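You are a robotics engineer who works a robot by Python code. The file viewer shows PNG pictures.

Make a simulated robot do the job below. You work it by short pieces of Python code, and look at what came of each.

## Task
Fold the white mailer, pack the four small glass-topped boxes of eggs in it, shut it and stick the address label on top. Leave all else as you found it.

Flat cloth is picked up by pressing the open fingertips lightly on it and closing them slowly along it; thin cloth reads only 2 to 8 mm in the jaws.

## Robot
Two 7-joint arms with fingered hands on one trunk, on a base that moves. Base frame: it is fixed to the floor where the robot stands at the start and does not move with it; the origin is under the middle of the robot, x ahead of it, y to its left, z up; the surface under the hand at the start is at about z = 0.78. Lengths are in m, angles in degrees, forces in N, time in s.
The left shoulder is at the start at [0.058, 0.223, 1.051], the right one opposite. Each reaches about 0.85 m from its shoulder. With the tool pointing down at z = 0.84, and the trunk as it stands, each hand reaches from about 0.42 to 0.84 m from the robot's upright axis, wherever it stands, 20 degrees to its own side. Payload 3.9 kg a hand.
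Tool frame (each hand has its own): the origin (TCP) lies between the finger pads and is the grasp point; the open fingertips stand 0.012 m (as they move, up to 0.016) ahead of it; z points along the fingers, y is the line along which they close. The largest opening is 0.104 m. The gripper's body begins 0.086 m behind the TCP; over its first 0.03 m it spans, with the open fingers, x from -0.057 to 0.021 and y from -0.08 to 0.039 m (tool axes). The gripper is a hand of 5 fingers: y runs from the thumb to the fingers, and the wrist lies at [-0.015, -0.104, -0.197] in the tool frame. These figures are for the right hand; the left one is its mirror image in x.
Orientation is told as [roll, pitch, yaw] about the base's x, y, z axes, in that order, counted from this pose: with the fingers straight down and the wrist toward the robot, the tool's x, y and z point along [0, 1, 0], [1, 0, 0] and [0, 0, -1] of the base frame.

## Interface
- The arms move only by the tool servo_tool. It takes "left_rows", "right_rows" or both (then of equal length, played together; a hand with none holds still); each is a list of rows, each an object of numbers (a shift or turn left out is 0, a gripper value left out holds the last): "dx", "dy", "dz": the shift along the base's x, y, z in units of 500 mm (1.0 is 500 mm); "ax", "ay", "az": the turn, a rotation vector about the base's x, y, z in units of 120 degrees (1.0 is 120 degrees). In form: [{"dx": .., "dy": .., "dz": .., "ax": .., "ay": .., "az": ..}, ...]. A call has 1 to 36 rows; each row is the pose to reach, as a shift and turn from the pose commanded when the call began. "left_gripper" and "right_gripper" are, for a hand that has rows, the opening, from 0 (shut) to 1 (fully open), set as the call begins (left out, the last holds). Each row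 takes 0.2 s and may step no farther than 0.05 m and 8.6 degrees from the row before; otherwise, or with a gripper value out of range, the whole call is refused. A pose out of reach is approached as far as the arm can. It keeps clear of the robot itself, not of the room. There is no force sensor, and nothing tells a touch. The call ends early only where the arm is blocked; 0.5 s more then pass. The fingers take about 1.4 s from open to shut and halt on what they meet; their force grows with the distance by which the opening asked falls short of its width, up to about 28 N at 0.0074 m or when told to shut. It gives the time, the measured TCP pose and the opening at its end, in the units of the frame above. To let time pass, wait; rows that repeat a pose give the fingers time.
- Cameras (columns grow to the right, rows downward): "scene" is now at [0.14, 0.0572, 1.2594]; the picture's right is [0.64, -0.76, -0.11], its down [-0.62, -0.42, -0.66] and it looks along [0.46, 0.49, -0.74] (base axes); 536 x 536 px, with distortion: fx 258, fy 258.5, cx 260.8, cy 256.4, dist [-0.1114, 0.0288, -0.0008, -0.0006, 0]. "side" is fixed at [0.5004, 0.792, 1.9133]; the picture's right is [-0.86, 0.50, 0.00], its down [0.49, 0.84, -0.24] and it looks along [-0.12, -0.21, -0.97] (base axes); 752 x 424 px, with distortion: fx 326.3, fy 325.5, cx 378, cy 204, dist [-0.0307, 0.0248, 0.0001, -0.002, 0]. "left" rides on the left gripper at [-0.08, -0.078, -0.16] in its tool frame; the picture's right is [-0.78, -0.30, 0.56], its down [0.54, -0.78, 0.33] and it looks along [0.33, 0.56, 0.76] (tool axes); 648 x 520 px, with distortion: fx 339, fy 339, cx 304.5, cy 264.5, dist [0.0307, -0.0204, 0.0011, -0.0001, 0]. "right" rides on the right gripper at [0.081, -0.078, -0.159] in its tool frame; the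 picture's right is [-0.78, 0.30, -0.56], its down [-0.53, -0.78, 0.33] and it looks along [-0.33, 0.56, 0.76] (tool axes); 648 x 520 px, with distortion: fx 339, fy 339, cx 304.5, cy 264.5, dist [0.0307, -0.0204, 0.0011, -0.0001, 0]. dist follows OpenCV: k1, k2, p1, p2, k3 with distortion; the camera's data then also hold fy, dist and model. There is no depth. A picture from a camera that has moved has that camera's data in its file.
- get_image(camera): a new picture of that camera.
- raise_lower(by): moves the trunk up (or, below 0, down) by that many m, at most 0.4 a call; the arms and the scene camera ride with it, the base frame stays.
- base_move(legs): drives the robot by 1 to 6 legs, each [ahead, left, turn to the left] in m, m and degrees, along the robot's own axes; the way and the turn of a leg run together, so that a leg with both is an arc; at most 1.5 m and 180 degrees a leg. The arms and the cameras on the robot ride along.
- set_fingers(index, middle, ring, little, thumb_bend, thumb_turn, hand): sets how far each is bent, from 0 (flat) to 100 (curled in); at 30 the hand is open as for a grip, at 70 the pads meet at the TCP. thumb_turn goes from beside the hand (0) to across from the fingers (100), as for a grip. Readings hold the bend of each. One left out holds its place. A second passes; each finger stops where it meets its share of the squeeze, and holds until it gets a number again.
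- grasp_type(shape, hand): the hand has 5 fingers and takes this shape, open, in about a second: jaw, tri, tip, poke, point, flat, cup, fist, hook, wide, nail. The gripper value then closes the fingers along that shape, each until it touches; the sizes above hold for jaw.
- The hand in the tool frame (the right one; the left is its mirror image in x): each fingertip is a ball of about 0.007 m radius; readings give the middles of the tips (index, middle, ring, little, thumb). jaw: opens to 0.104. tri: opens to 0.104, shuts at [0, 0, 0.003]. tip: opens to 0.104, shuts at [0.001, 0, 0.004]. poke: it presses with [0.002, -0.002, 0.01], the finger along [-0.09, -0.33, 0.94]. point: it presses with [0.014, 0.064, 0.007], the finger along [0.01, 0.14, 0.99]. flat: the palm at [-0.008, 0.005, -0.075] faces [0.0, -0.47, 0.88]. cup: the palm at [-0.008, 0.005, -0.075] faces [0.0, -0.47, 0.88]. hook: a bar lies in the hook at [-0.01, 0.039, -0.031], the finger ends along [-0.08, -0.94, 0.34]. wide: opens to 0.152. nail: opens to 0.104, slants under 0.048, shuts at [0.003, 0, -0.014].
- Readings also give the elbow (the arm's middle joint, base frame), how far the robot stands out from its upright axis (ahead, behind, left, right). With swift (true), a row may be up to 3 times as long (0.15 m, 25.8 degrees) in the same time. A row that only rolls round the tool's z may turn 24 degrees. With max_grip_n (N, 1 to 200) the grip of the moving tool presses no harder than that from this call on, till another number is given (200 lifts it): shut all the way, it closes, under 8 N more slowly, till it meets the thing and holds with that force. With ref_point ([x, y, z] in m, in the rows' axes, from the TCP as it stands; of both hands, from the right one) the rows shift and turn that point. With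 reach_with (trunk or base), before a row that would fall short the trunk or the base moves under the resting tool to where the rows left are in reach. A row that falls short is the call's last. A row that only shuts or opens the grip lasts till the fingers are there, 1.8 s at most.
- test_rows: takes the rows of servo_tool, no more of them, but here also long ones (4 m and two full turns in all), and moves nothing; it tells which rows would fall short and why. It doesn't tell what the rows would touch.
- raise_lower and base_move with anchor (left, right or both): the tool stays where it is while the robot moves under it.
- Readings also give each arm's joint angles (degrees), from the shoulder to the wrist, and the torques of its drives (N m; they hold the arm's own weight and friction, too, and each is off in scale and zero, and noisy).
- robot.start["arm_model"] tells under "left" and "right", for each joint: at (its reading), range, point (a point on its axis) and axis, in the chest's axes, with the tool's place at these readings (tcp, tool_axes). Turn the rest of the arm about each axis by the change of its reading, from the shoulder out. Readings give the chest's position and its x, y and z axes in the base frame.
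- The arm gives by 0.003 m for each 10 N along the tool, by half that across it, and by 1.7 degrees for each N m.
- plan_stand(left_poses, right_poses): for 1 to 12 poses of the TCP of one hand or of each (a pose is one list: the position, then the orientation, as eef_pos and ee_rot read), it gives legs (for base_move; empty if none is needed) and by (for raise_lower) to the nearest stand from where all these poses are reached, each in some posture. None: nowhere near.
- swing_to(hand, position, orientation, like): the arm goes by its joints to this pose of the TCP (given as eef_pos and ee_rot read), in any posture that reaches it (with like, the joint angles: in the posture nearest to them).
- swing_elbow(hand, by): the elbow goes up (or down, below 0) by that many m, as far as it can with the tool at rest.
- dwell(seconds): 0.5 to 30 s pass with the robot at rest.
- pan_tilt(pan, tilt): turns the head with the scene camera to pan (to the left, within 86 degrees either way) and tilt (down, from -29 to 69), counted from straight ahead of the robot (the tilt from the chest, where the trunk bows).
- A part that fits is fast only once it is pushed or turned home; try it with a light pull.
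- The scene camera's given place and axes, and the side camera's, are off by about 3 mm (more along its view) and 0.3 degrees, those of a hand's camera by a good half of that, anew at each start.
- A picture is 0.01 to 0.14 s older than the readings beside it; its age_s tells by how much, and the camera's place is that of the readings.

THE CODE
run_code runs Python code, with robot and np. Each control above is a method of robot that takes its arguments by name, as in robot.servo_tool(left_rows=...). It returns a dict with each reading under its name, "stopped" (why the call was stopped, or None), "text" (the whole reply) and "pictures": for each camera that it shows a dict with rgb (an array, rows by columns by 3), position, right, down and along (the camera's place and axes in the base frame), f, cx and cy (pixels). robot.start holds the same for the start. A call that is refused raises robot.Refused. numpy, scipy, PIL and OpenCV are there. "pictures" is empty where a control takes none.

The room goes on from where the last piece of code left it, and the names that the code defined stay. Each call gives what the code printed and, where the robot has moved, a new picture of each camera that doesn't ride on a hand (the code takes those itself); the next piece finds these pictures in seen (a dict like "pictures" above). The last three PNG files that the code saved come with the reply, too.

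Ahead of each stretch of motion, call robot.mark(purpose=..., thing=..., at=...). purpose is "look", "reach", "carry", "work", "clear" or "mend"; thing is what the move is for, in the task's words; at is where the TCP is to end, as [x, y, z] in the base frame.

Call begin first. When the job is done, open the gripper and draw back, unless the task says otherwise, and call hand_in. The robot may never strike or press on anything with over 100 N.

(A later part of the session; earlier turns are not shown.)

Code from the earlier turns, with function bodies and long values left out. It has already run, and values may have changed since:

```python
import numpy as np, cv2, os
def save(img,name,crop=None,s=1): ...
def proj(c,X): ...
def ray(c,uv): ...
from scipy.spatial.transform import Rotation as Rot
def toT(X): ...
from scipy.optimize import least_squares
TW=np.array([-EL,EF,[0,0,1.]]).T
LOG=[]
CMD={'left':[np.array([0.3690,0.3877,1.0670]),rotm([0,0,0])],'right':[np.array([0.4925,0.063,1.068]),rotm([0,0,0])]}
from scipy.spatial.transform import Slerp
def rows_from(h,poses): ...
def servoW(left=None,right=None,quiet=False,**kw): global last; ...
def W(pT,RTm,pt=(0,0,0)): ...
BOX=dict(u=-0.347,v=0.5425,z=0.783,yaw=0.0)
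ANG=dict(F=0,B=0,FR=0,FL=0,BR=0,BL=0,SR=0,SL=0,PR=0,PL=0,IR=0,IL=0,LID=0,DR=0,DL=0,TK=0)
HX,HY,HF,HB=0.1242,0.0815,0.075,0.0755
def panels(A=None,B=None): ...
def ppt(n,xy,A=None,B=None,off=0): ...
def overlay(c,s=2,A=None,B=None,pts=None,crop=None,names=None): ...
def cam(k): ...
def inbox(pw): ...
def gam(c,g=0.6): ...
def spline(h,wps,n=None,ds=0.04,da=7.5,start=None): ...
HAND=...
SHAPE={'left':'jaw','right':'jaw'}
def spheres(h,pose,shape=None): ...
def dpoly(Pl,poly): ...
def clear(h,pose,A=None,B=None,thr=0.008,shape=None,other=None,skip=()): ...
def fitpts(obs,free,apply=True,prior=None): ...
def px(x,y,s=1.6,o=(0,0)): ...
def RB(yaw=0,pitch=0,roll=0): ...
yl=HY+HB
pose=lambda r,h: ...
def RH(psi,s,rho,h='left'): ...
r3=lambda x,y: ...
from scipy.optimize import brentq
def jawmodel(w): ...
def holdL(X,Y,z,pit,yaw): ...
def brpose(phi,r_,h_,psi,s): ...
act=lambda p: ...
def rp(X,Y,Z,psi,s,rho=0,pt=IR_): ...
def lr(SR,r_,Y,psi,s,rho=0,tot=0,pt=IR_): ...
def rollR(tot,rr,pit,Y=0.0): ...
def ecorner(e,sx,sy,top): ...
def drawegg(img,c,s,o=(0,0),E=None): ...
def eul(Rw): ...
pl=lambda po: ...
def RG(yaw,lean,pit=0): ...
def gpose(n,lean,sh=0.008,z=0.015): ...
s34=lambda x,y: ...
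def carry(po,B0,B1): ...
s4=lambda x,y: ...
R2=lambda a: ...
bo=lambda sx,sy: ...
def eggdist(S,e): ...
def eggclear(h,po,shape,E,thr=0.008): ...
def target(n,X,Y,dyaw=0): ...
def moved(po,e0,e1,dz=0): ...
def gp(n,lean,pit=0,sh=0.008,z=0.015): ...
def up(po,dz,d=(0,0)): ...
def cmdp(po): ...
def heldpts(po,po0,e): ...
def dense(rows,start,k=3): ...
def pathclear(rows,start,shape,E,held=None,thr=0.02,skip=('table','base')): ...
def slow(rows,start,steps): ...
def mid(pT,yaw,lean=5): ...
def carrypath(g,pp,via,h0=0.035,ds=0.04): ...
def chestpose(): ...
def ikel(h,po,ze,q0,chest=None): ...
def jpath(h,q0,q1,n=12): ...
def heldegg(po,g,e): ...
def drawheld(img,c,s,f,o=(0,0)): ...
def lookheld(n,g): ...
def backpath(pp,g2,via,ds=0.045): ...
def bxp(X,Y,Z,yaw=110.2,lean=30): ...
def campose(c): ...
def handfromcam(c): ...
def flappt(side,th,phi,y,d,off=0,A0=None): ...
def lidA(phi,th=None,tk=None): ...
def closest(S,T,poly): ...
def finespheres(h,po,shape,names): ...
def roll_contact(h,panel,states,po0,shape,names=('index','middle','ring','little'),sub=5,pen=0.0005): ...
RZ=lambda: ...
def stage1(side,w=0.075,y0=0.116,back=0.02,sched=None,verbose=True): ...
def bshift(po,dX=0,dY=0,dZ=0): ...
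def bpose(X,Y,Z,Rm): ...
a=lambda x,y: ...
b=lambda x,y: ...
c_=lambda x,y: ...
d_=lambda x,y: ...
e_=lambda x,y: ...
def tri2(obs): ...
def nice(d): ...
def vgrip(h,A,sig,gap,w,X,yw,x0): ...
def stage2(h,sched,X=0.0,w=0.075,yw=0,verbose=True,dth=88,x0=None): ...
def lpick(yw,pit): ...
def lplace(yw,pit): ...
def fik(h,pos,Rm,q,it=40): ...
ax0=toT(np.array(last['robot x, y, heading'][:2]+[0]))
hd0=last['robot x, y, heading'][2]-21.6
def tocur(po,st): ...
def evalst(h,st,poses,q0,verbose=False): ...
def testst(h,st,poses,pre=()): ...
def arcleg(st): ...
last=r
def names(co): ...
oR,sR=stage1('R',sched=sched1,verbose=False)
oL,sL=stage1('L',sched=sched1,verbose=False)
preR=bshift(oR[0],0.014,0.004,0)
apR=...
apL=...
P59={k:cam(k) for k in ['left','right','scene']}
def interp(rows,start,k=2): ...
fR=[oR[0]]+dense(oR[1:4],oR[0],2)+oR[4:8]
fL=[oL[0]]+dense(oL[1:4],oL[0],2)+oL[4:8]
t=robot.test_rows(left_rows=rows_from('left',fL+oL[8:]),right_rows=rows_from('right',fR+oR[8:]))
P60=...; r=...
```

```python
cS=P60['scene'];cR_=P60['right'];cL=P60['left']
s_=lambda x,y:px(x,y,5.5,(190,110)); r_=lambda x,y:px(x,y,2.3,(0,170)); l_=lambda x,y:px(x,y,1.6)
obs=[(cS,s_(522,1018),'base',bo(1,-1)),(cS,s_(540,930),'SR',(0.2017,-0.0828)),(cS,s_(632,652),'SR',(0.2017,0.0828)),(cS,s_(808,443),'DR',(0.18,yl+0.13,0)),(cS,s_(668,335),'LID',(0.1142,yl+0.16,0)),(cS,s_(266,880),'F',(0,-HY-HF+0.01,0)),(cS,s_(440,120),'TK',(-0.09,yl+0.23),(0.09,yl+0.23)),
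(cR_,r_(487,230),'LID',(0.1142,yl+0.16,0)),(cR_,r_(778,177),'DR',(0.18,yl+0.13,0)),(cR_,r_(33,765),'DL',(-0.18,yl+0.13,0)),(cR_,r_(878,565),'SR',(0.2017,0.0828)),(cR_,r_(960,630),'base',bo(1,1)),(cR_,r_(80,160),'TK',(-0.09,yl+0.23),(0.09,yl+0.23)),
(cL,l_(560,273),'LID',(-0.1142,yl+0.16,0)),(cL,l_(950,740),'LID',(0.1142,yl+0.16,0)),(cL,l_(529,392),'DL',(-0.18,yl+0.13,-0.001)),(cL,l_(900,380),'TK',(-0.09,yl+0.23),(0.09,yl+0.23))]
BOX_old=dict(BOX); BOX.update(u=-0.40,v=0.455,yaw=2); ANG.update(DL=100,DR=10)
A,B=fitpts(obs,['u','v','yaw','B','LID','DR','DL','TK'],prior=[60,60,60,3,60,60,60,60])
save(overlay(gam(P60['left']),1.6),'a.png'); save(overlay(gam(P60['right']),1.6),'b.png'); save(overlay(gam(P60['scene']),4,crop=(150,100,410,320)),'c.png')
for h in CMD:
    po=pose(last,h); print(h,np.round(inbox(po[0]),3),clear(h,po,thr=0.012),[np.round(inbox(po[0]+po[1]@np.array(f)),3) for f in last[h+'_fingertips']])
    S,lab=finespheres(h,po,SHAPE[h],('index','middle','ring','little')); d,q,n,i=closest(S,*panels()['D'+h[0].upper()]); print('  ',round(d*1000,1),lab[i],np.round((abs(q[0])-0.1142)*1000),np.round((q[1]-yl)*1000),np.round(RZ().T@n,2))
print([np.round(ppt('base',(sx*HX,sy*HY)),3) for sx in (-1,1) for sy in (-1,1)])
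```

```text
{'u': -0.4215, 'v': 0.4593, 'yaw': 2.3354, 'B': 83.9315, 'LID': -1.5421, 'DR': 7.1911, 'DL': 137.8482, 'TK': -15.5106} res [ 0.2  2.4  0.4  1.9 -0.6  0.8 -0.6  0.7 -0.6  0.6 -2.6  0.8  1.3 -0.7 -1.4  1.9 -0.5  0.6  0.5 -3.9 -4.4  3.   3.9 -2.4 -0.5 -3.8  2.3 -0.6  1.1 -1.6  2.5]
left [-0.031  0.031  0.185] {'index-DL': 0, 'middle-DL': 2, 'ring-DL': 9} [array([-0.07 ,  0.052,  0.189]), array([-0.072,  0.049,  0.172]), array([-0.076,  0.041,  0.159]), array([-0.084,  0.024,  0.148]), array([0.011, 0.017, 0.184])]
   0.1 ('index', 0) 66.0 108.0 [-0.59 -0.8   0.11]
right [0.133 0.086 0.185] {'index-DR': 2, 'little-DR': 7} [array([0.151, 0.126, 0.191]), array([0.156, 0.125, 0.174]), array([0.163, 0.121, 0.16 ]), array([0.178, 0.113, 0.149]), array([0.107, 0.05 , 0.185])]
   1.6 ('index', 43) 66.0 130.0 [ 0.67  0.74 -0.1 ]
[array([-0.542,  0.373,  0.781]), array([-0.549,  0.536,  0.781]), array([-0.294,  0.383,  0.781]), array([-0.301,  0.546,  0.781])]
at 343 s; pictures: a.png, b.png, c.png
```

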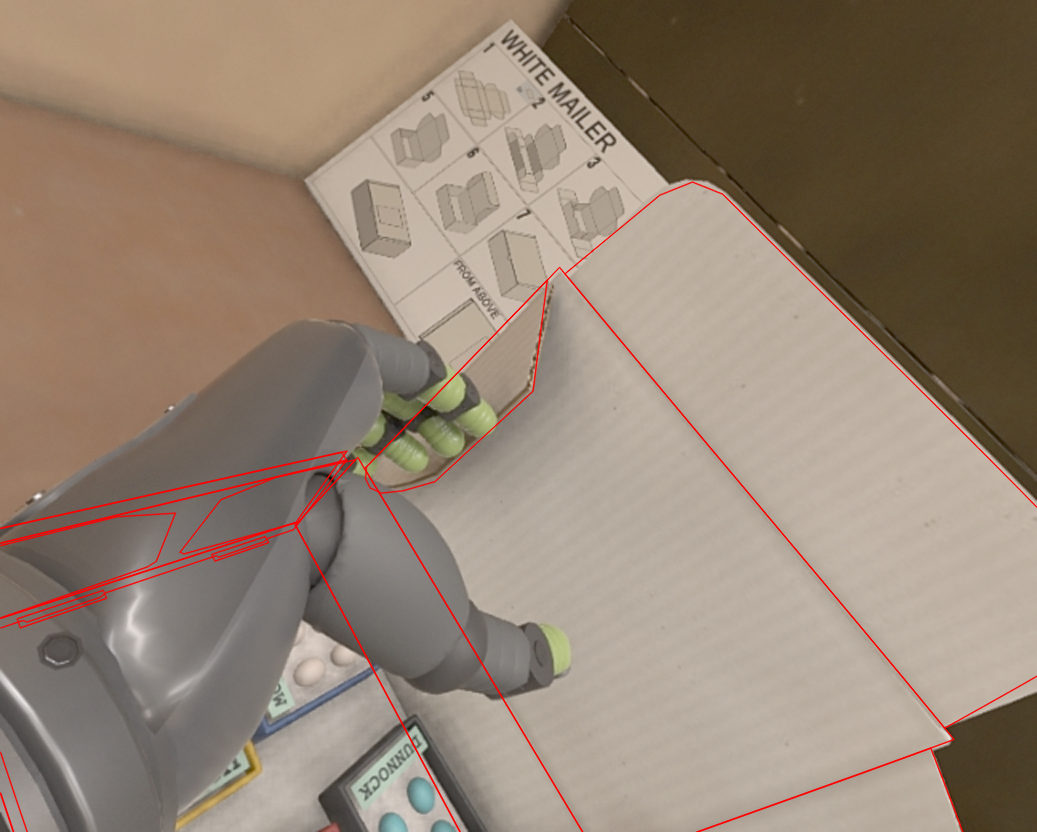

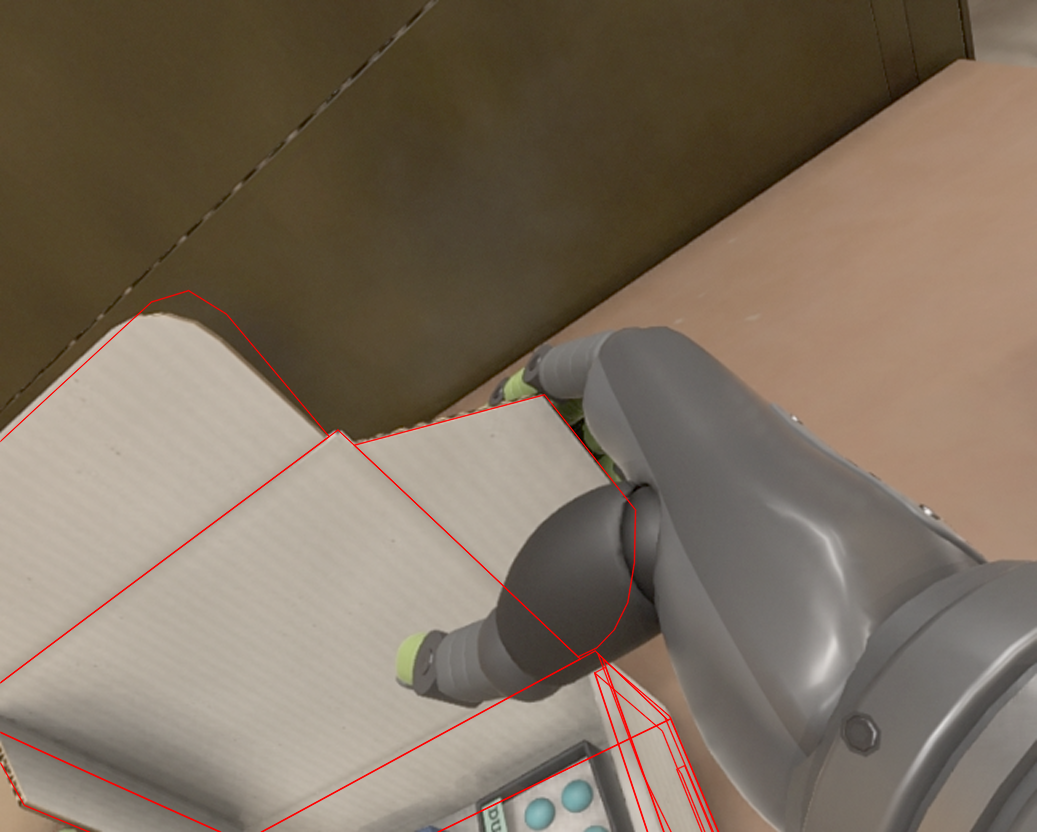

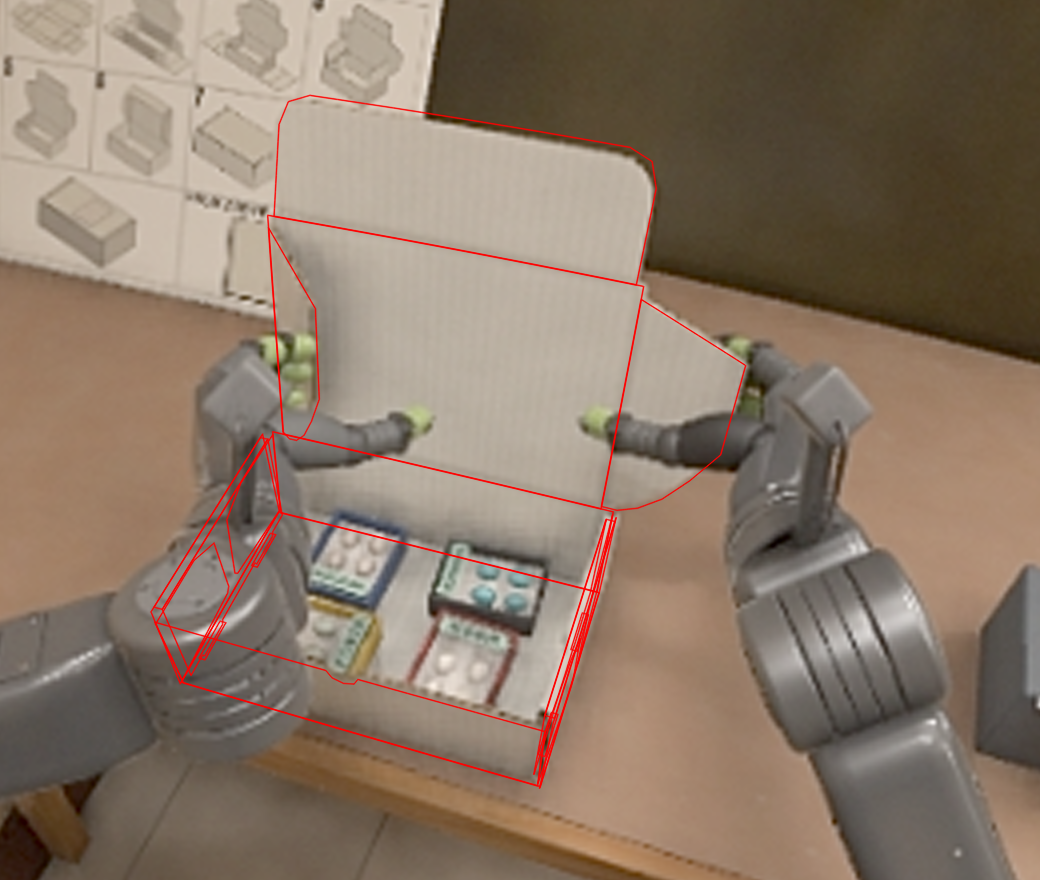

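```python
A,B=fitpts(obs,['u','v','yaw','rx','ry','z','B','LID','DR','DL','TK'],apply=False,prior=[60,60,60,10,10,10,2,60,60,60,60]) if 'ry' in BOX else (None,None)
BOX['ry']=0
obsn=[o for o in obs if o[2]!='TK']
A,B=fitpts(obsn,['u','v','yaw','rx','ry','z','B','LID','DR','DL'],apply=False,prior=[60,60,60,10,10,10,2,60,60,60])
# tuck outline from the three pictures taken before the push
save(gam(P59['left']),'a.png',(400,220,648,400),4); save(gam(P59['right']),'b.png',(0,240,220,400),4); save(gam(P59['scene']),'c.png',(210,115,350,175),7)
```

```text
{'u': -0.4219, 'v': 0.4629, 'yaw': 1.8573, 'rx': 2.2198, 'ry': -0.2094, 'z': 0.7769, 'B': 85.3585, 'LID': -5.9782, 'DR': 5.5358, 'DL': 137.2469} res [-0.1  2.7 -0.4  3.5 -0.6  1.2 -0.6  0.7 -0.8  0.9 -2.6  2.1  0.1 -0.3  2.2 -0.5  1.5  0.2 -3.  -3.4  2.5  0.9 -0.9 -2.1  0.4 -0.5  0.  -2.2]
at 343 s; pictures: a.png, b.png, c.png
```

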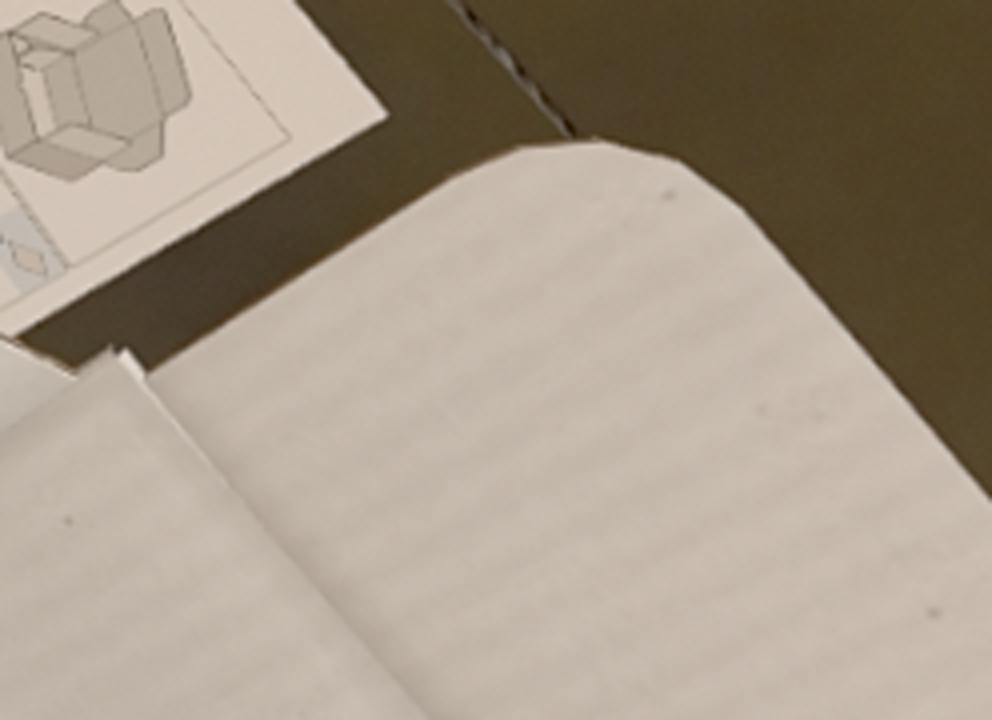

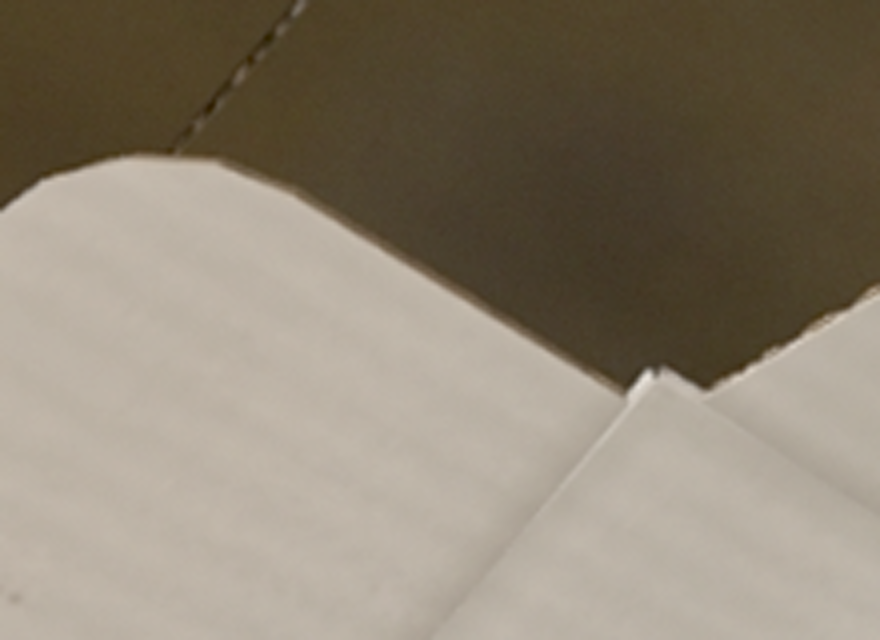

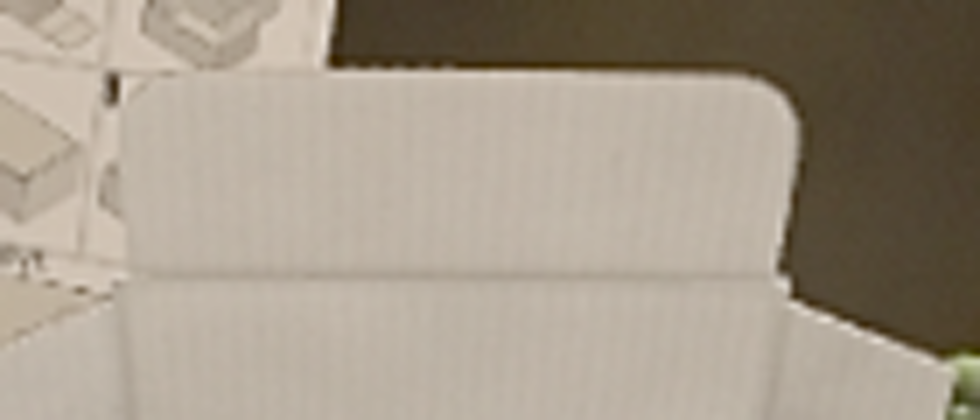

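```python
A59=dict(ANG,DL=13,DR=1,B=84.5,LID=0.5,TK=0); B59=dict(BOX_old)
lp=lambda x,y:px(x,y,4,(400,220)); rp_=lambda x,y:px(x,y,4,(0,240)); sp_=lambda x,y:px(x,y,7,(210,115))
def ftk(x):
    A=dict(A59,TK=x[0],LID=0.5+x[4]); B=dict(B59,u=B59['u']+x[5]*1e-3,v=B59['v']+x[6]*1e-3,yaw=B59['yaw']+x[7]); Lt,hw,Rc=x[1:4]*1e-3; res=[]
    def P(n,xx,yy): return TW@ppt(n,(xx,yy),A,B,off=0.0)
    vert=lambda s,k:P('TK',s*(hw-Rc+Rc*np.cos(k*np.pi/8)),yl+0.16+Lt-Rc+Rc*np.sin(k*np.pi/8))
    for k,p in enumerate([(450,179),(522,148),(600,139),(680,161),(743,210)]): res+=list(proj(P59['left'],vert(-1,k))-lp(*p))
    for k,p in enumerate([(296,193),(219,162),(135,156),(42,182)]): res+=list(proj(P59['right'],vert(1,k))-rp_(*p))
    res+=list(proj(P59['left'],P('TK',-hw,yl+0.1612))-lp(148,372))+list(proj(P59['right'],P('TK',hw,yl+0.1612))-rp_(625,394))
    res+=list(proj(P59['left'],P('DL',-0.18,yl+0.13))-px(502,417))+list(proj(P59['right'],P('DR',0.18,yl+0.13))-px(459,436))
    for c,uv,n,y in ((P59['left'],lp(985,492),'TK',yl+0.16+Lt),(P59['scene'],sp_(560,72),'TK',yl+0.16+Lt),(P59['scene'],sp_(450,275),'LID',yl+0.16)):
        a_=P(n,-0.05,y)-c['position'];b_=P(n,0.05,y)-c['position']; nn=np.cross(a_,b_);nn/=np.linalg.norm(nn); res.append(2*c['f']*(ray(c,uv)[0]@nn))
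    return np.r_[res,x[4:]/[3,3,3,1]]
s=least_squares(ftk,[0,68,110,22,0,0,0,0.]); print(np.round(s.x,1),np.round(s.fun,1))
```

```text
[ -0.8  66.7 110.7  22.1  -0.8  -0.3  -4.8  -0.1] [-0.2 -0.1 -0.  -0.1  0.9  0.5  0.4  0.2 -0.3 -0.8  1.   0.2  0.3 -0.1 -1.1 -0.1  0.8 -0.8  2.1 -0.8 -1.3 -0.7 -1.3 -1.4 -0.1  0.5  0.2 -2.  -1.1 -0.3 -0.1 -1.6 -0.1]
at 343 s; pictures: none, as the robot has not moved
```

```python
_panels0=panels
LT=0.0667; TKE=yl+0.16+LT
_q=[(0.1107-0.022+0.022*np.cos(k*np.pi/8),TKE-0.022+0.022*np.sin(k*np.pi/8)) for k in range(5)]
TKP=np.array([[x,y,0] for x,y in [(-0.1107,yl+0.16),(0.1107,yl+0.16)]+_q+[(-x,y) for x,y in _q[::-1]]])
def panels(A=None,B=None):
    o=_panels0(A,B); o['TK']=(o['TK'][0],TKP); return o
obs=[o if o[2]!='TK' else (o[0],o[1],'TK',(-0.08,TKE),(0.08,TKE)) for o in obs]
ANG['TK']=-1
A,B=fitpts(obs,['u','v','yaw','B','LID','DR','DL','TK'],prior=[60,60,60,1,60,60,60,0.5])
def lidA(phi,th=None,tk=None,dl=None):
    A=dict(ANG); b=float(np.clip(84.5+(95-phi)*0.5,84.5,89.5)); A['B']=b; A['LID']=180-phi-b
    if th is not None: A['DR']=A['DL']=th
    if dl is not None: A['DL']=dl
    if tk is not None: A['TK']=tk
    return A
phi0=180-ANG['B']-ANG['LID']; print(phi0)
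# left: follow the flap back out
RL=TW.T@CMD['left'][1]
stL=[(dict(ANG,DL=th),RL) for th in (ANG['DL'],122,105,88,72)]
uL,info=roll_contact('left','DL',stL,tuple(CMD['left']),SHAPE['left'])
off=CMD['left'][0]-uL[0][0]; print(off*1000); uL=[(p+off*(1-i/4),R_) for i,(p,R_) in enumerate(uL)]
for po,(q,n,lb) in zip(uL,info): print(np.round(inbox(po[0]),3),lb,round((abs(q[0])-0.1142)*1000))
def cup(psi,slope,Z,gap=0.001,w=0.104):
    Rm=RH(-psi,slope,0,'left'); pn=panels(); shp=jawmodel(w)
    def f(x):
        sp=spheres('left',bpose(x[0],x[1],Z,Rm),shp); F=np.vstack([sp[k] for k in ('index','middle','ring','little')]); Tb=sp['thumb'][:6]
        d=lambda S,m:(-((S[:,:3]-pn[m][0][:3,3])@pn[m][0][:3,2])-0.002-S[:,3])[S[:,2]<0.86].min()
        return np.array([d(F,'SL')-gap,d(Tb,'F')-gap])*1000
    s=least_squares(f,[-0.09,-0.05],x_scale=0.01); return bpose(s.x[0],s.x[1],Z,Rm)
for psi,slope,Z in ((45,35,0.05),(45,45,0.052),(52,40,0.05),(38,40,0.05)):
    cu=cup(psi,slope,Z); print(psi,slope,np.round(inbox(cu[0]),3),[np.round(inbox(cu[0]+cu[1]@np.array(f)),3) for f in ([-0.006,0.059,0.003],[0,-0.06,0.002])],{k:v for k,v in clear('left',cu,dict(ANG,DL=75),shape='jaw',thr=0.01).items() if k[-2:] not in('FL','BL','IL')})
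```

```text
{'u': -0.4213, 'v': 0.459, 'yaw': 2.3983, 'B': 84.2985, 'LID': -2.278, 'DR': 7.4731, 'DL': 137.8322, 'TK': -1.2195} res [ 0.3  2.5  0.5  2.  -0.6  0.9 -0.6  0.8 -0.6  0.6 -2.5  0.9 -1.4 -0.5 -1.7  1.9 -0.4  0.3  0.3 -3.8 -4.2  3.1  4.  -1.2 -0.5 -3.7  2.1 -0.9  1.4 -1.8  4. ]
97.97949709695902
[ 0.3862 -0.125  -0.0423]
[-0.032  0.033  0.185] ('index', 0) 66
[-0.046  0.021  0.187] ('index', 0) 66
[-0.064  0.014  0.188] ('index', 0) 66
[-0.083  0.012  0.188] ('index', 0) 66
[-0.101  0.015  0.188] ('index', 0) 66
45 35 [-0.099 -0.056  0.05 ] [array([-0.136, -0.01 ,  0.053]), array([-0.055, -0.097,  0.049])] {'thumb-F': 1, 'index-SL': 1, 'middle-SL': 8}
45 45 [-0.099 -0.056  0.052] [array([-0.136, -0.009,  0.054]), array([-0.055, -0.097,  0.051])] {'thumb-F': 1, 'index-SL': 1, 'index-PL': 7, 'middle-SL': 9}
52 40 [-0.105 -0.051  0.05 ] [array([-0.136, -0.   ,  0.053]), array([-0.066, -0.097,  0.049])] {'thumb-F': 1, 'index-SL': 1, 'middle-SL': 9}
38 40 [-0.093 -0.061  0.05 ] [array([-0.136, -0.02 ,  0.053]), array([-0.045, -0.097,  0.049])] {'thumb-F': 1, 'index-SL': 1, 'index-PL': 6, 'middle-SL': 8}
at 343 s; pictures: none, as the robot has not moved
```

```python
FING=('index','middle','ring','little')
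def sdist(S,T,poly,ymax):
    "signed distance to a panel, outer side positive"
    Pl=(S[:,:3]-T[:3,3])@T[:3,:3]; d=dpoly(Pl,poly); return np.where((Pl[:,2]>-0.001)&(Pl[:,1]<ymax)&(Pl[:,2]<0.012),-d,d)-S[:,3]
def hookpose(h,A,X,w,yw,ythumb,x0,gap=0.0,pen=0.0):
    shp=jawmodel(w); pn=panels(A); tbp=HAND[shp]['thumb'][0,:3]*[1 if h=='right' else -1,1,1]
    tp=ppt('LID',(X,yl+ythumb),A,off=0.008+gap)
    def mk(p): return W(tp,RB(yw,p,0),tbp)
    def f(p):
        S,lab=finespheres(h,mk(p),shp,FING); return sdist(S,*pn['TK'],TKE).min()+pen
    ps=np.arange(x0-35,x0+50,1.0); v=np.array([f(p) for p in ps]); k=np.where((v[:-1]>0)&(v[1:]<=0))[0]
    if not len(k): return None,None
    p=brentq(f,ps[k[0]],ps[k[0]+1]); return mk(p),p
for w in (0.055,0.063,0.07):
  for yt in (0.14,0.148):
    print('w',w,'yt',yt)
    for tk,phi in ((-1,97),(15,94),(30,91),(45,90)):
        A=lidA(phi,70,tk); po,p=hookpose('left',A,0.0,w,0,yt,65+tk)
        if po is None: print('   none'); continue
        S,lab=finespheres('left',po,jawmodel(w),FING); d,q,n,i=closest(S,*panels(A)['TK']); n=RZ().T@n
        print('  ',tk,round(p,1),np.round(inbox(po[0]),3),lab[i],'s',round((q[1]-yl-0.16)*1000),'n_el',round(np.degrees(np.arctan2(n[2],n[1]))),nice(clear('left',po,A,shape=jawmodel(w),thr=0.006)))
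```

```text
w 0.055 yt 0.14
   none
   none
   30 63.2 [0.    0.094 0.248] ('little', 46) s 67 n_el 81 {'thumb-LID': 0, 'index-TK': 6, 'little-TK': 0}
   45 82.4 [0.    0.079 0.25 ] ('little', 36) s 67 n_el 95 {'thumb-LID': 0, 'index-TK': 6, 'little-TK': 0}
w 0.055 yt 0.148
   -1 36.5 [0.    0.125 0.246] ('little', 39) s 67 n_el 49 {'thumb-LID': 0, 'thumb-TK': 6, 'little-TK': 0}
   15 56.5 [-0.     0.108  0.254] ('little', 33) s 67 n_el 64 {'thumb-LID': 0, 'little-TK': 0}
   30 77.0 [-0.     0.086  0.258] ('little', 26) s 67 n_el 80 {'thumb-LID': 0, 'index-TK': 6, 'little-TK': 0}
   45 97.1 [0.    0.07  0.258] ('little', 18) s 67 n_el 103 {'thumb-LID': 0, 'index-TK': 5, 'little-TK': 0}
w 0.063 yt 0.14
   -1 34.9 [0.    0.128 0.24 ] ('little', 47) s 67 n_el 58 {'thumb-LID': 0, 'index-TK': 4, 'little-TK': 0}
   15 54.2 [0.    0.11  0.249] ('little', 40) s 67 n_el 72 {'thumb-LID': 0, 'index-TK': 4, 'little-TK': 0}
   30 74.8 [-0.     0.088  0.254] ('little', 30) s 67 n_el 86 {'thumb-LID': 0, 'index-TK': 4, 'little-TK': 0}
   45 95.5 [0.    0.071 0.254] ('little', 17) s 67 n_el 93 {'thumb-LID': 0, 'index-TK': 4, 'little-TK': 0}
w 0.063 yt 0.148
   -1 49.1 [-0.     0.122  0.254] ('little', 21) s 67 n_el 51 {'thumb-LID': 0, 'thumb-TK': 6, 'index-TK': 4, 'little-TK': 0}
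   15 69.8 [0.    0.101 0.261] ('little', 15) s 67 n_el 73 {'thumb-LID': 0, 'index-TK': 4, 'little-TK': 0}
   30 91.3 [-0.     0.077  0.262] ('little', 6) s 67 n_el 86 {'thumb-LID': 0, 'index-TK': 4, 'little-TK': 0}
   45 118.9 [-0.     0.056  0.256] ('ring', 0) s 67 n_el 99 {'wrist-F': -32, 'thumb-LID': 0, 'index-TK': 1, 'middle-TK': 1, 'ring-TK': 0, 'little-TK': 5}
w 0.07 yt 0.14
   -1 46.6 [0.    0.125 0.248] ('little', 29) s 67 n_el 55 {'thumb-LID': 0, 'index-TK': 3, 'little-TK': 0}
   15 66.5 [0.    0.104 0.255] ('little', 21) s 67 n_el 72 {'thumb-LID': 0, 'index-TK': 3, 'little-TK': 0}
   30 87.6 [-0.     0.08   0.258] ('little', 11) s 67 n_el 88 {'thumb-LID': 0, 'index-TK': 3, 'little-TK': 0}
   45 115.9 [0.    0.056 0.252] ('index', 4) s 67 n_el 98 {'wrist-F': -41, 'cam-F': 6, 'thumb-LID': 0, 'index-TK': 1, 'middle-TK': 2, 'ring-TK': 0, 'little-TK': 5}
w 0.07 yt 0.148
   -1 62.4 [0.    0.116 0.262] ('little', 2) s 67 n_el 58 {'thumb-LID': 0, 'thumb-TK': 6, 'index-TK': 3, 'little-TK': 0}
   15 90.6 [0.    0.087 0.266] ('index', 2) s 67 n_el 80 {'thumb-LID': 0, 'index-TK': 0, 'middle-TK': 0, 'ring-TK': 0}
   none
   none
at 343 s; pictures: none, as the robot has not moved
```

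```python
WH=0.067
def tuckfold(h,X,yw=0,yt=0.144,phi0=97,verbose=True,dr=65,dl=76):
    out=[];As=[]
    for tk,dphi in ((-1,0),(7,-2),(15,-4),(23,-5.5),(31,-7)):
        A=lidA(phi0+dphi,dr,tk,dl); po,p=hookpose(h,A,X,WH,yw,yt,55+tk); out.append(po); As.append(A)
    st=[(As[-1],RB(yw,p,0))]+[(lidA(phi,dr,tk,dl),RB(yw,pit,0)) for tk,phi,pit in ((42,90,p+2),(55,90,p+2),(70,90,p),(85,90,p-2),(97,90,p-4),(102,90,p-5))]
    o,info=roll_contact(h,'TK',st,out[-1],jawmodel(WH))
    if verbose:
        for A,po in zip(As,out): print(round(A['TK']),np.round(inbox(po[0]),3),nice(clear(h,po,A,shape=jawmodel(WH),thr=0.006)))
        for (A,_),po,(q,n,lb) in list(zip(st,o,info))[1:]: n=RZ().T@n; print(round(A['TK']),np.round(inbox(po[0]),3),lb,'s',round((q[1]-yl-0.16)*1000),'n_el',round(np.degrees(np.arctan2(n[2],n[1]))),nice(clear(h,po,A,shape=jawmodel(WH),thr=0.006)))
    return out+o[1:],As+[s[0] for s in st[1:]],p-5
def lower(h,po0,sched,yw=0,verbose=True):
    st=[(lidA(phi,90,tk),RB(yw,pit,0)) for tk,phi,pit in sched]
    o,info=roll_contact(h,'TK',st,po0,jawmodel(WH))
    if verbose:
        for (A,_),po,(q,n,lb) in zip(st,o,info): print(round(A['TK']),round(180-A['B']-A['LID']),np.round(inbox(po[0]),3),lb,'s',round((q[1]-yl-0.16)*1000),'tip',np.round(inbox(TW@ppt('TK',(0,TKE),A))[1:],3),nice(clear(h,po,A,shape=jawmodel(WH),thr=0.012)))
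    return o,[s[0] for s in st]
tf,tA,pe=tuckfold('left',0.0); print(pe)
lsched=[(102,90,pe),(102,80,pe),(102,70,pe-2),(102,60,pe-5),(103,50,pe-9),(104,40,pe-14),(105,32,pe-19),(105,26,pe-24),(104,21,pe-28),(103,18,pe-30)]
lo,lA=lower('left',tf[-1],lsched)
```

```text
-1 [0.    0.123 0.252] {'thumb-LID': 0, 'index-TK': 3, 'little-TK': 0}
7 [0.    0.112 0.256] {'thumb-LID': 0, 'index-TK': 4, 'little-TK': 0}
15 [0.    0.098 0.259] {'thumb-LID': 0, 'index-TK': 3, 'little-TK': 0}
23 [-0.     0.086  0.26 ] {'thumb-LID': 0, 'index-TK': 3, 'little-TK': 0}
31 [0.    0.073 0.26 ] {'thumb-LID': 0, 'index-TK': 3, 'little-TK': 0}
42 [-0.     0.064  0.253] ('little', 6) s 67 n_el 92 {'index-TK': 3, 'little-TK': 0}
55 [-0.     0.053  0.242] ('little', 6) s 67 n_el 92 {'index-TK': 3, 'little-TK': 0}
70 [-0.     0.044  0.226] ('little', 6) s 67 n_el 90 {'index-TK': 3, 'little-TK': 0}
85 [-0.     0.039  0.208] ('little', 5) s 66 n_el 85 {'index-TK': 0, 'middle-TK': 1, 'ring-TK': 1, 'little-TK': 0}
97 [-0.     0.037  0.198] ('middle', 0) s 42 n_el 97 {'index-TK': 0, 'middle-TK': 0, 'ring-TK': 1, 'little-TK': 3}
102 [-0.     0.037  0.195] ('middle', 0) s 41 n_el 102 {'index-TK': 0, 'middle-TK': -1, 'ring-TK': 1, 'little-TK': 5}
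87.80284223703231
102 90 [-0.     0.037  0.195] ('middle', 0) s 41 tip [0.02  0.222] {'index-TK': 0, 'middle-TK': -1, 'ring-TK': 1, 'little-TK': 5}
102 80 [0.    0.008 0.186] ('middle', 0) s 40 tip [-0.007  0.208] {'index-TK': 0, 'middle-TK': 0, 'ring-TK': 2, 'little-TK': 7}
102 70 [ 0.    -0.017  0.173] ('middle', 0) s 38 tip [-0.029  0.191] {'index-TK': 0, 'middle-TK': 0, 'ring-TK': 3, 'little-TK': 10}
102 60 [ 0.    -0.04   0.156] ('middle', 0) s 36 tip [-0.047  0.169] {'index-TK': 0, 'middle-TK': -1, 'ring-TK': 3}
103 50 [ 0.    -0.061  0.137] ('middle', 0) s 34 tip [-0.061  0.145] {'thumb-F': 12, 'index-TK': 0, 'middle-TK': -1, 'ring-TK': 4}
104 40 [ 0.    -0.078  0.115] ('middle', 0) s 32 tip [-0.07   0.118] {'thumb-F': 1, 'index-TK': 0, 'middle-TK': 0, 'ring-TK': 4}
105 32 [ 0.    -0.09   0.098] ('middle', 0) s 31 tip [-0.073  0.096] {'thumb-F': 6, 'index-TK': 0, 'middle-TK': -1, 'ring-TK': 3}
105 26 [ 0.    -0.098  0.084] ('middle', 0) s 29 tip [-0.074  0.08 ] {'index-TK': 0, 'middle-TK': 0, 'ring-TK': 3}
104 21 [ 0.    -0.103  0.073] ('middle', 0) s 28 tip [-0.075  0.067] {'index-TK': 0, 'middle-TK': -1, 'ring-TK': 3}
103 18 [ 0.    -0.106  0.067] ('middle', 0) s 28 tip [-0.076  0.058] {'index-TK': 0, 'middle-TK': -1, 'ring-TK': 3}
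at 343 s; pictures: none, as the robot has not moved
```

```python
WH=0.072
tf,tA,pe=tuckfold('left',0.0,yt=0.142); print(pe)
lsched=[(102,90,pe),(102,80,pe-4),(102,70,pe-11),(102,60,pe-19),(103,50,pe-26),(104,40,pe-32),(105,32,pe-36),(105,26,pe-39),(104,21,pe-41),(103,18,pe-42)]
lo,lA=lower('left',tf[-1],lsched)
schR=[(0,96,33,8),(10,93,33,8),(22,92,33,8),(36,92,33,8),(52,92,33,8),(68,92,34,8),(84,93,35,8),(98,94,37,8),(110,95,40,8),(118,95,42,8)]
oR,sR=stage1('R',sched=schR,y0=0.105)
cu=cup(48,42,0.052)
lb=bpose(0.04,0.066,0.128,RB(75,10,0)); print(clear('right',lb,lidA(60,90,102),shape='jaw008',thr=0.015))
here=(ax0[0],ax0[1],hd0,0)
ax0=toT(np.array(last['robot x, y, heading'][:2]+[0])); hd0=last['robot x, y, heading'][2]-21.6; here=(ax0[0],ax0[1],hd0,0)
sL_=[('un',uL[-1]),('cup',cu),('hook0',tf[0]),('hook1',tf[4]),('t102',tf[-1]),('l60',lo[3]),('l18',lo[-1]),('pin',bpose(0.018,0.045,0.09,RB(-60,15,0)))]
sR_=[('f0',oR[0]),('f1',oR[-1]),('lb',lb),('pick',lpick(0,68)),('place',lplace(0,68))]
evalst('left',here,sL_,last['left_joint angles'],True); evalst('right',here,sR_,last['right_joint angles'],True)
testst('left',here,sL_); testst('right',here,sR_)
```

```text
-1 [-0.     0.121  0.254] {'thumb-LID': 0, 'index-TK': 3, 'little-TK': 1}
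7 [0.    0.109 0.258] {'thumb-LID': 0, 'index-TK': 3, 'little-TK': 0}
15 [0.    0.095 0.26 ] {'thumb-LID': 0, 'index-TK': 3, 'little-TK': 0}
23 [0.    0.082 0.261] {'thumb-LID': 0, 'index-TK': 3, 'little-TK': 0}
31 [0.    0.063 0.259] {'wrist-F': -20, 'thumb-LID': 0, 'index-TK': 1, 'middle-TK': 2, 'ring-TK': 0, 'little-TK': 6}
42 [0.    0.054 0.251] ('index', 4) s 67 n_el 90 {'wrist-F': -30, 'index-TK': 0, 'middle-TK': 1, 'ring-TK': 0, 'little-TK': 6}
55 [0.    0.044 0.24 ] ('index', 4) s 67 n_el 90 {'wrist-F': -28, 'cam-F': 1, 'index-TK': 0, 'middle-TK': 1, 'ring-TK': 0, 'little-TK': 6}
70 [0.    0.035 0.224] ('index', 4) s 67 n_el 88 {'wrist-F': -17, 'cam-F': -1, 'index-TK': 0, 'middle-TK': 1, 'ring-TK': 0, 'little-TK': 6}
85 [-0.     0.029  0.207] ('index', 4) s 67 n_el 86 {'wrist-F': -12, 'cam-F': 3, 'index-TK': 0, 'middle-TK': 0, 'ring-TK': 0, 'little-TK': 6}
97 [-0.     0.028  0.193] ('index', 0) s 61 n_el 97 {'wrist-F': -10, 'index-TK': 0, 'middle-TK': 0, 'ring-TK': 0, 'little-TK': 6}
102 [-0.     0.028  0.188] ('middle', 0) s 60 n_el 102 {'wrist-F': -10, 'index-TK': 0, 'middle-TK': -1, 'ring-TK': 1}
100.19620058039865
102 90 [-0.     0.028  0.188] ('middle', 0) s 60 tip [0.02  0.222] {'wrist-F': -10, 'wrist-table': 12, 'cam-F': 10, 'index-TK': 0, 'middle-TK': -1, 'ring-TK': 1, 'little-TK': 6}
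102 80 [-0.    -0.002  0.176] ('middle', 0) s 58 tip [-0.007  0.208] {'index-TK': 0, 'middle-TK': -1, 'ring-TK': 2, 'little-TK': 8}
102 70 [-0.    -0.03   0.161] ('middle', 0) s 56 tip [-0.029  0.191] {'index-TK': 0, 'middle-TK': -1, 'ring-TK': 3, 'little-TK': 10}
102 60 [-0.    -0.054  0.143] ('middle', 0) s 53 tip [-0.047  0.169] {'index-TK': 0, 'middle-TK': -1, 'ring-TK': 3}
103 50 [-0.    -0.074  0.122] ('middle', 0) s 51 tip [-0.061  0.145] {'thumb-F': 2, 'index-TK': 0, 'middle-TK': 0, 'ring-TK': 4}
104 40 [-0.   -0.09  0.1 ] ('middle', 0) s 49 tip [-0.07   0.118] {'thumb-F': 7, 'index-TK': 0, 'middle-TK': 0, 'ring-TK': 4}
105 32 [-0.    -0.098  0.081] ('middle', 0) s 47 tip [-0.073  0.096] {'index-TK': 0, 'middle-TK': -1, 'ring-TK': 3}
105 26 [-0.    -0.104  0.067] ('middle', 0) s 46 tip [-0.074  0.08 ] {'index-TK': 0, 'middle-TK': 0, 'ring-TK': 3}
104 21 [-0.    -0.107  0.055] ('middle', 0) s 45 tip [-0.075  0.067] {'index-F': 9, 'index-TK': 0, 'middle-F': 8, 'middle-TK': -1, 'ring-F': 10, 'ring-TK': 3}
103 18 [-0.    -0.109  0.047] ('middle', 0) s 45 tip [-0.076  0.058] {'index-F': 2, 'index-TK': 0, 'middle-F': 1, 'middle-TK': -1, 'ring-F': 2, 'ring-TK': 3, 'little-F': 11}
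7 96 [0.139 0.081 0.172] ('index', 17) d,y 66 105 n [ 0.8   0.59 -0.06] {'index-DR': 0, 'middle-DR': 7, 'ring-DR': 5, 'little-DR': 5}
16 93 [0.138 0.064 0.173] ('index', 17) d,y 66 105 n [ 0.8   0.6  -0.03] {'index-DR': 0, 'middle-DR': 6, 'ring-DR': 3, 'little-DR': 5}
27 92 [0.133 0.051 0.173] ('index', 17) d,y 66 105 n [ 0.8   0.6  -0.02] {'index-DR': 0, 'middle-DR': 5, 'ring-DR': 3, 'little-DR': 5}
39 92 [0.126 0.039 0.173] ('index', 17) d,y 66 105 n [ 0.8   0.6  -0.02] {'index-DR': 0, 'middle-DR': 2, 'ring-DR': 1, 'little-DR': 5}
53 92 [0.116 0.028 0.174] ('index', 0) d,y 49 103 n [ 0.8   0.6  -0.02] {'index-DR': -1, 'middle-DR': 0, 'ring-DR': 1, 'little-DR': 5}
68 92 [0.105 0.021 0.174] ('index', 0) d,y 47 103 n [ 0.93  0.37 -0.01] {'index-DR': -1, 'middle-DR': 0, 'ring-DR': 3}
84 93 [0.093 0.02  0.175] ('index', 0) d,y 45 103 n [ 0.99  0.1  -0.01] {'index-DR': -1, 'middle-DR': 0, 'ring-DR': 4}
98 94 [0.084 0.022 0.175] ('index', 0) d,y 43 103 n [ 0.99 -0.14  0.01] {'index-DR': -1, 'middle-DR': 0, 'ring-DR': 5}
110 95 [0.077 0.025 0.176] ('index', 0) d,y 41 103 n [ 0.94 -0.34  0.03] {'index-DR': 0, 'middle-DR': 0, 'ring-DR': 6}
118 95 [0.073 0.026 0.176] ('index', 0) d,y 39 103 n [ 0.88 -0.47  0.04] {'index-DR': 0, 'middle-DR': 0, 'ring-DR': 6}
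{'thumb-LID': -3, 'index-LID': 0, 'middle-LID': 14}
   left un [ 33.  35. -46. 118. 166.  62. -41.] -2 0.93
   left cup [  90.   51. -128.  114.  169.   41.  -10.] -5 1.13
   left hook0 [ 77.  27. -86. 100. 163.  53. -87.] 1 1.08
   left hook1 [ 46.  19. -70.  81.  71.  66. -41.] 42 0.93
   left t102 [ 35.  21. -66.  82.  64.  65. -39.] 44 0.9
   left l60 [ 16.  31. -58. 108.  76.  49. -58.] 36 0.88
   left l18 [  2.  34. -52. 115.  97.  39. -78.] 29 0.88
   left pin [ 74.  26. -80.  72. 111. -45. -50.] 49 1.06
   right f0 [ 11.  -3. -26. 111. -60. -59. 136.] 20 0.84
   right f1 [  9.  -3. -36. 113. -60. -60. 135.] 20 0.83
   right lb [ 81.  32. -85.  86.  84. -41.  -5.] 55 1.1
   right pick [-18.  61. -34. 114. -82. -78. 126.] 30 0.99
   right place [ 16.  -4. -61.  90. -94. -78.  83.] 19 0.84
left 11 [(1, 'un'), (2, 'cup'), (4, 'hook0'), (6, 'hook1'), (7, 't102'), (8, 'l60'), (9, 'l18'), (11, 'pin')] 
    left hand would fall short: row 1, 2, 3, 4 (row 1: joint 5 at its end (1 is at the shoulder); short by 0.011 m and 0.0 degrees; another posture of the arm reaches the last pose; with reach_with the robot looks for a place from which the rows are in reach)
right 11 [(1, 'f0'), (2, 'f1'), (5, 'lb'), (8, 'pick'), (11, 'place')] 
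    every row is in reach
at 343 s; pictures: scene, side
```

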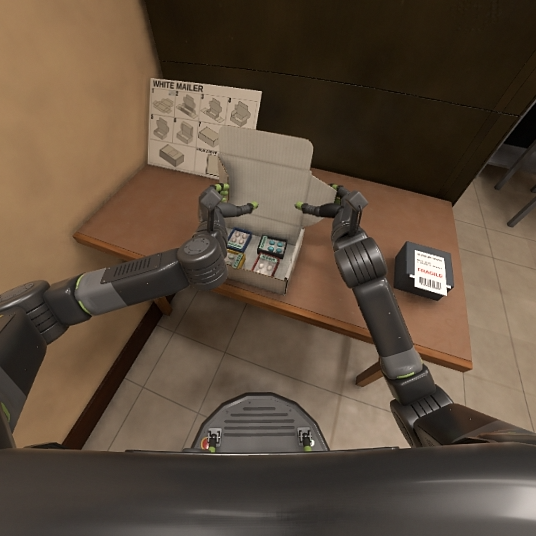

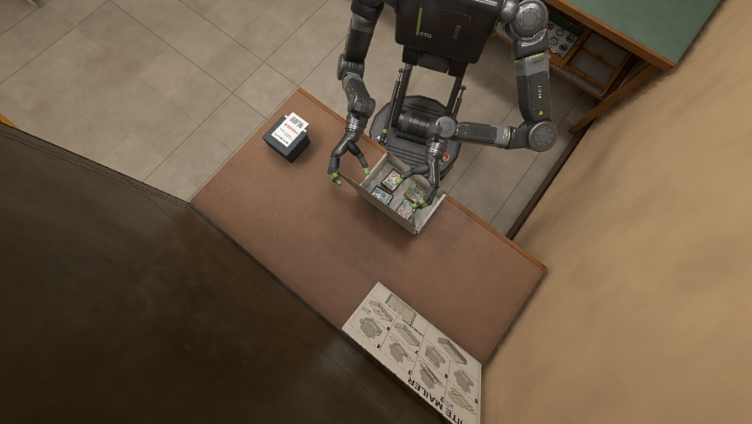

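```python
cp,cR=chestpose(); ql=np.array(last['left_joint angles'])
def mg(h,po,q): 
    q1,e,m,el=fik(h,cR.T@(po[0]-cp),cR.T@po[1],q,50); return (round(m) if e<0.003 else -99),np.round(q1).astype(int).tolist(),round((cR@el+cp)[2],2)
for psi in (40,50,58):
    for slope in (18,26,34):
        cu=cup(psi,slope,0.058); print('cup',psi,slope,mg('left',cu,ql),{k:v for k,v in clear('left',cu,dict(ANG,DL=75),shape='jaw',thr=0.012).items() if k.split('-')[1] in('table','DL') or k.startswith(('palm','little','ring','wrist'))})
for psi,slope in ((22,17),(22,8),(30,10),(35,12)):
    print('un',psi,slope,mg('left',W(toT(uL[-1][0]),RH(-psi,slope,0,'left')),ql))
for X in (-0.04,0.0,0.04):
    for yw in (0,-10,10):
        po,p=hookpose('left',lidA(97,65,-1,76),X,0.07,yw,0.143,55); print('hook',X,yw,round(p),mg('left',po,ql))
```

```text
cup 40 18 (27, [42, 56, -83, 112, 137, 40, 5], np.float64(1.01)) {'ring-SL': 11}
cup 40 26 (13, [58, 57, -98, 115, 151, 45, -3], np.float64(1.04)) {}
cup 40 34 (1, [70, 55, -109, 118, 163, 50, -11], np.float64(1.07)) {}
cup 50 18 (39, [46, 58, -84, 105, 125, 24, 18], np.float64(1.02)) {}
cup 50 26 (23, [66, 58, -105, 109, 141, 30, 7], np.float64(1.07)) {}
cup 50 34 (9, [81, 56, -120, 112, 155, 34, -1], np.float64(1.11)) {}
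cup 58 18 (45, [21, 50, -44, 99, 89, -5, 38], np.float64(0.95)) {}
cup 58 26 (38, [65, 59, -100, 103, 126, 16, 20], np.float64(1.07)) {}
cup 58 34 (20, [84, 56, -121, 106, 144, 22, 7], np.float64(1.12)) {}
un 22 17 (-2, [32, 34, -44, 118, 166, 62, -43], np.float64(0.92))
un 22 8 (10, [35, 39, -54, 116, 154, 58, -21], np.float64(0.94))
un 30 10 (7, [61, 50, -84, 115, 157, 54, -1], np.float64(1.04))
un 35 12 (6, [75, 53, -99, 115, 158, 49, 7], np.float64(1.09))
hook -0.04 0 53 (-1, [82, 33, -91, 99, 165, 49, -83], np.float64(1.1))
hook -0.04 -10 57 (16, [87, 36, -100, 97, 148, 38, -63], np.float64(1.12))
hook -0.04 10 43 (-8, [49, 9, -38, 97, 172, 60, -141], np.float64(0.94))
hook 0.0 0 53 (-2, [70, 26, -76, 99, 166, 52, -98], np.float64(1.05))
hook 0.0 -10 57 (12, [84, 31, -97, 98, 152, 43, -69], np.float64(1.11))
hook 0.0 10 42 (-3, [48, 3, -39, 96, 167, 62, -142], np.float64(0.94))
hook 0.04 0 53 (0, [60, 17, -64, 99, 164, 53, -111], np.float64(0.99))
hook 0.04 -10 57 (9, [80, 26, -92, 98, 155, 46, -77], np.float64(1.09))
hook 0.04 10 42 (2, [48, -2, -41, 95, 162, 64, -140], np.float64(0.94))
at 343 s; pictures: none, as the robot has not moved
```

```python
Rend=RH(-28,7,0,'left'); slL=Slerp([0,1],Rot.from_matrix([RL,Rend]))
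ths=(ANG['DL'],124,108,92,78,66)
stL=[(dict(ANG,DL=th),slL(f).as_matrix()) for th,f in zip(ths,(0,0.25,0.5,0.75,0.9,1))]
uL,info=roll_contact('left','DL',stL,tuple(CMD['left']),SHAPE['left']); print([(i[2],round((abs(i[0][0])-0.1142)*1000)) for i in info])
cu=cup(50,24,0.057); precu=bshift(cu,-0.010,-0.010,0)
sl2=Slerp([0,1],Rot.from_matrix([uL[-1][1],cu[1]]))
toC=spline('left',[(bshift(uL[-1],-0.02,-0.035,-0.012)[0],sl2(0.4).as_matrix()),(bshift(precu,-0.008,-0.004,0.06)[0],sl2(0.9).as_matrix()),bshift(precu,-0.002,-0.002,0.02),precu],start=uL[-1],ds=0.04,da=7)
preR=bshift(oR[0],0.013,0.006,0)
toR=spline('right',[bshift(CMD['right'],0.012,0.006,-0.002),bshift(preR,0.006,0.002,0),preR],n=len(toC),ds=0.04,da=7)
print(len(toC),len(toR))
Aq=dict(ANG,DL=74)
for i,po in enumerate(dense(toC,uL[-1],2)):
    c_l={k:v for k,v in clear('left',po,Aq,shape='jaw' if i>3 else jawmodel(0.085),thr=0.008).items() if k[-2:] not in('FL','BL','IL')}
    if c_l: print('L',i/2,c_l)
for i,po in enumerate(dense(toR,CMD['right'],2)):
    c_l=clear('right',po,Aq,thr=0.006)
    if c_l: print('R',i/2,c_l)
t=robot.test_rows(left_rows=rows_from('left',uL[1:]+toC+[cu]),right_rows=rows_from('right',[tuple(CMD['right'])]*5+toR+[oR[0]])); print(t['text'][:200])
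if 'every row' in t['text']:
    robot.mark(purpose='work',thing='left dust flap of the mailer',at=[float(x) for x in CMD['left'][0]])
    r=robot.dwell(seconds=2.0); LOG.append(r); last=r
    robot.mark(purpose='mend',thing='white mailer',at=[float(x) for x in precu[0]])
    r=servoW(left=uL[1:],quiet=True)
    P61={k:cam(k) for k in ['left','right','scene']}
    save(overlay(gam(P61['left']),1.6,Aq),'a.png'); save(overlay(gam(P61['right']),1.6,Aq),'b.png'); save(overlay(gam(P61['scene']),4,Aq,crop=(150,100,410,320)),'c.png')
```

```text
[(('index', 0), 66), (('index', 0), 66), (('index', 0), 66), (('index', 0), 66), (('middle', 0), 66), (('middle', 0), 66)]
6 6
every row is in reach
left fingertips at the last pose, as now bent (base frame): [[0.207, 0.669, 0.842], [0.201, 0.673, 0.827], [0.192, 0.678, 0.814], [0.175, 0.687, 0.806], [0.165, 0.591, 0.837]]
ri
at 347 s; pictures: scene, side, a.png, b.png, c.png
```

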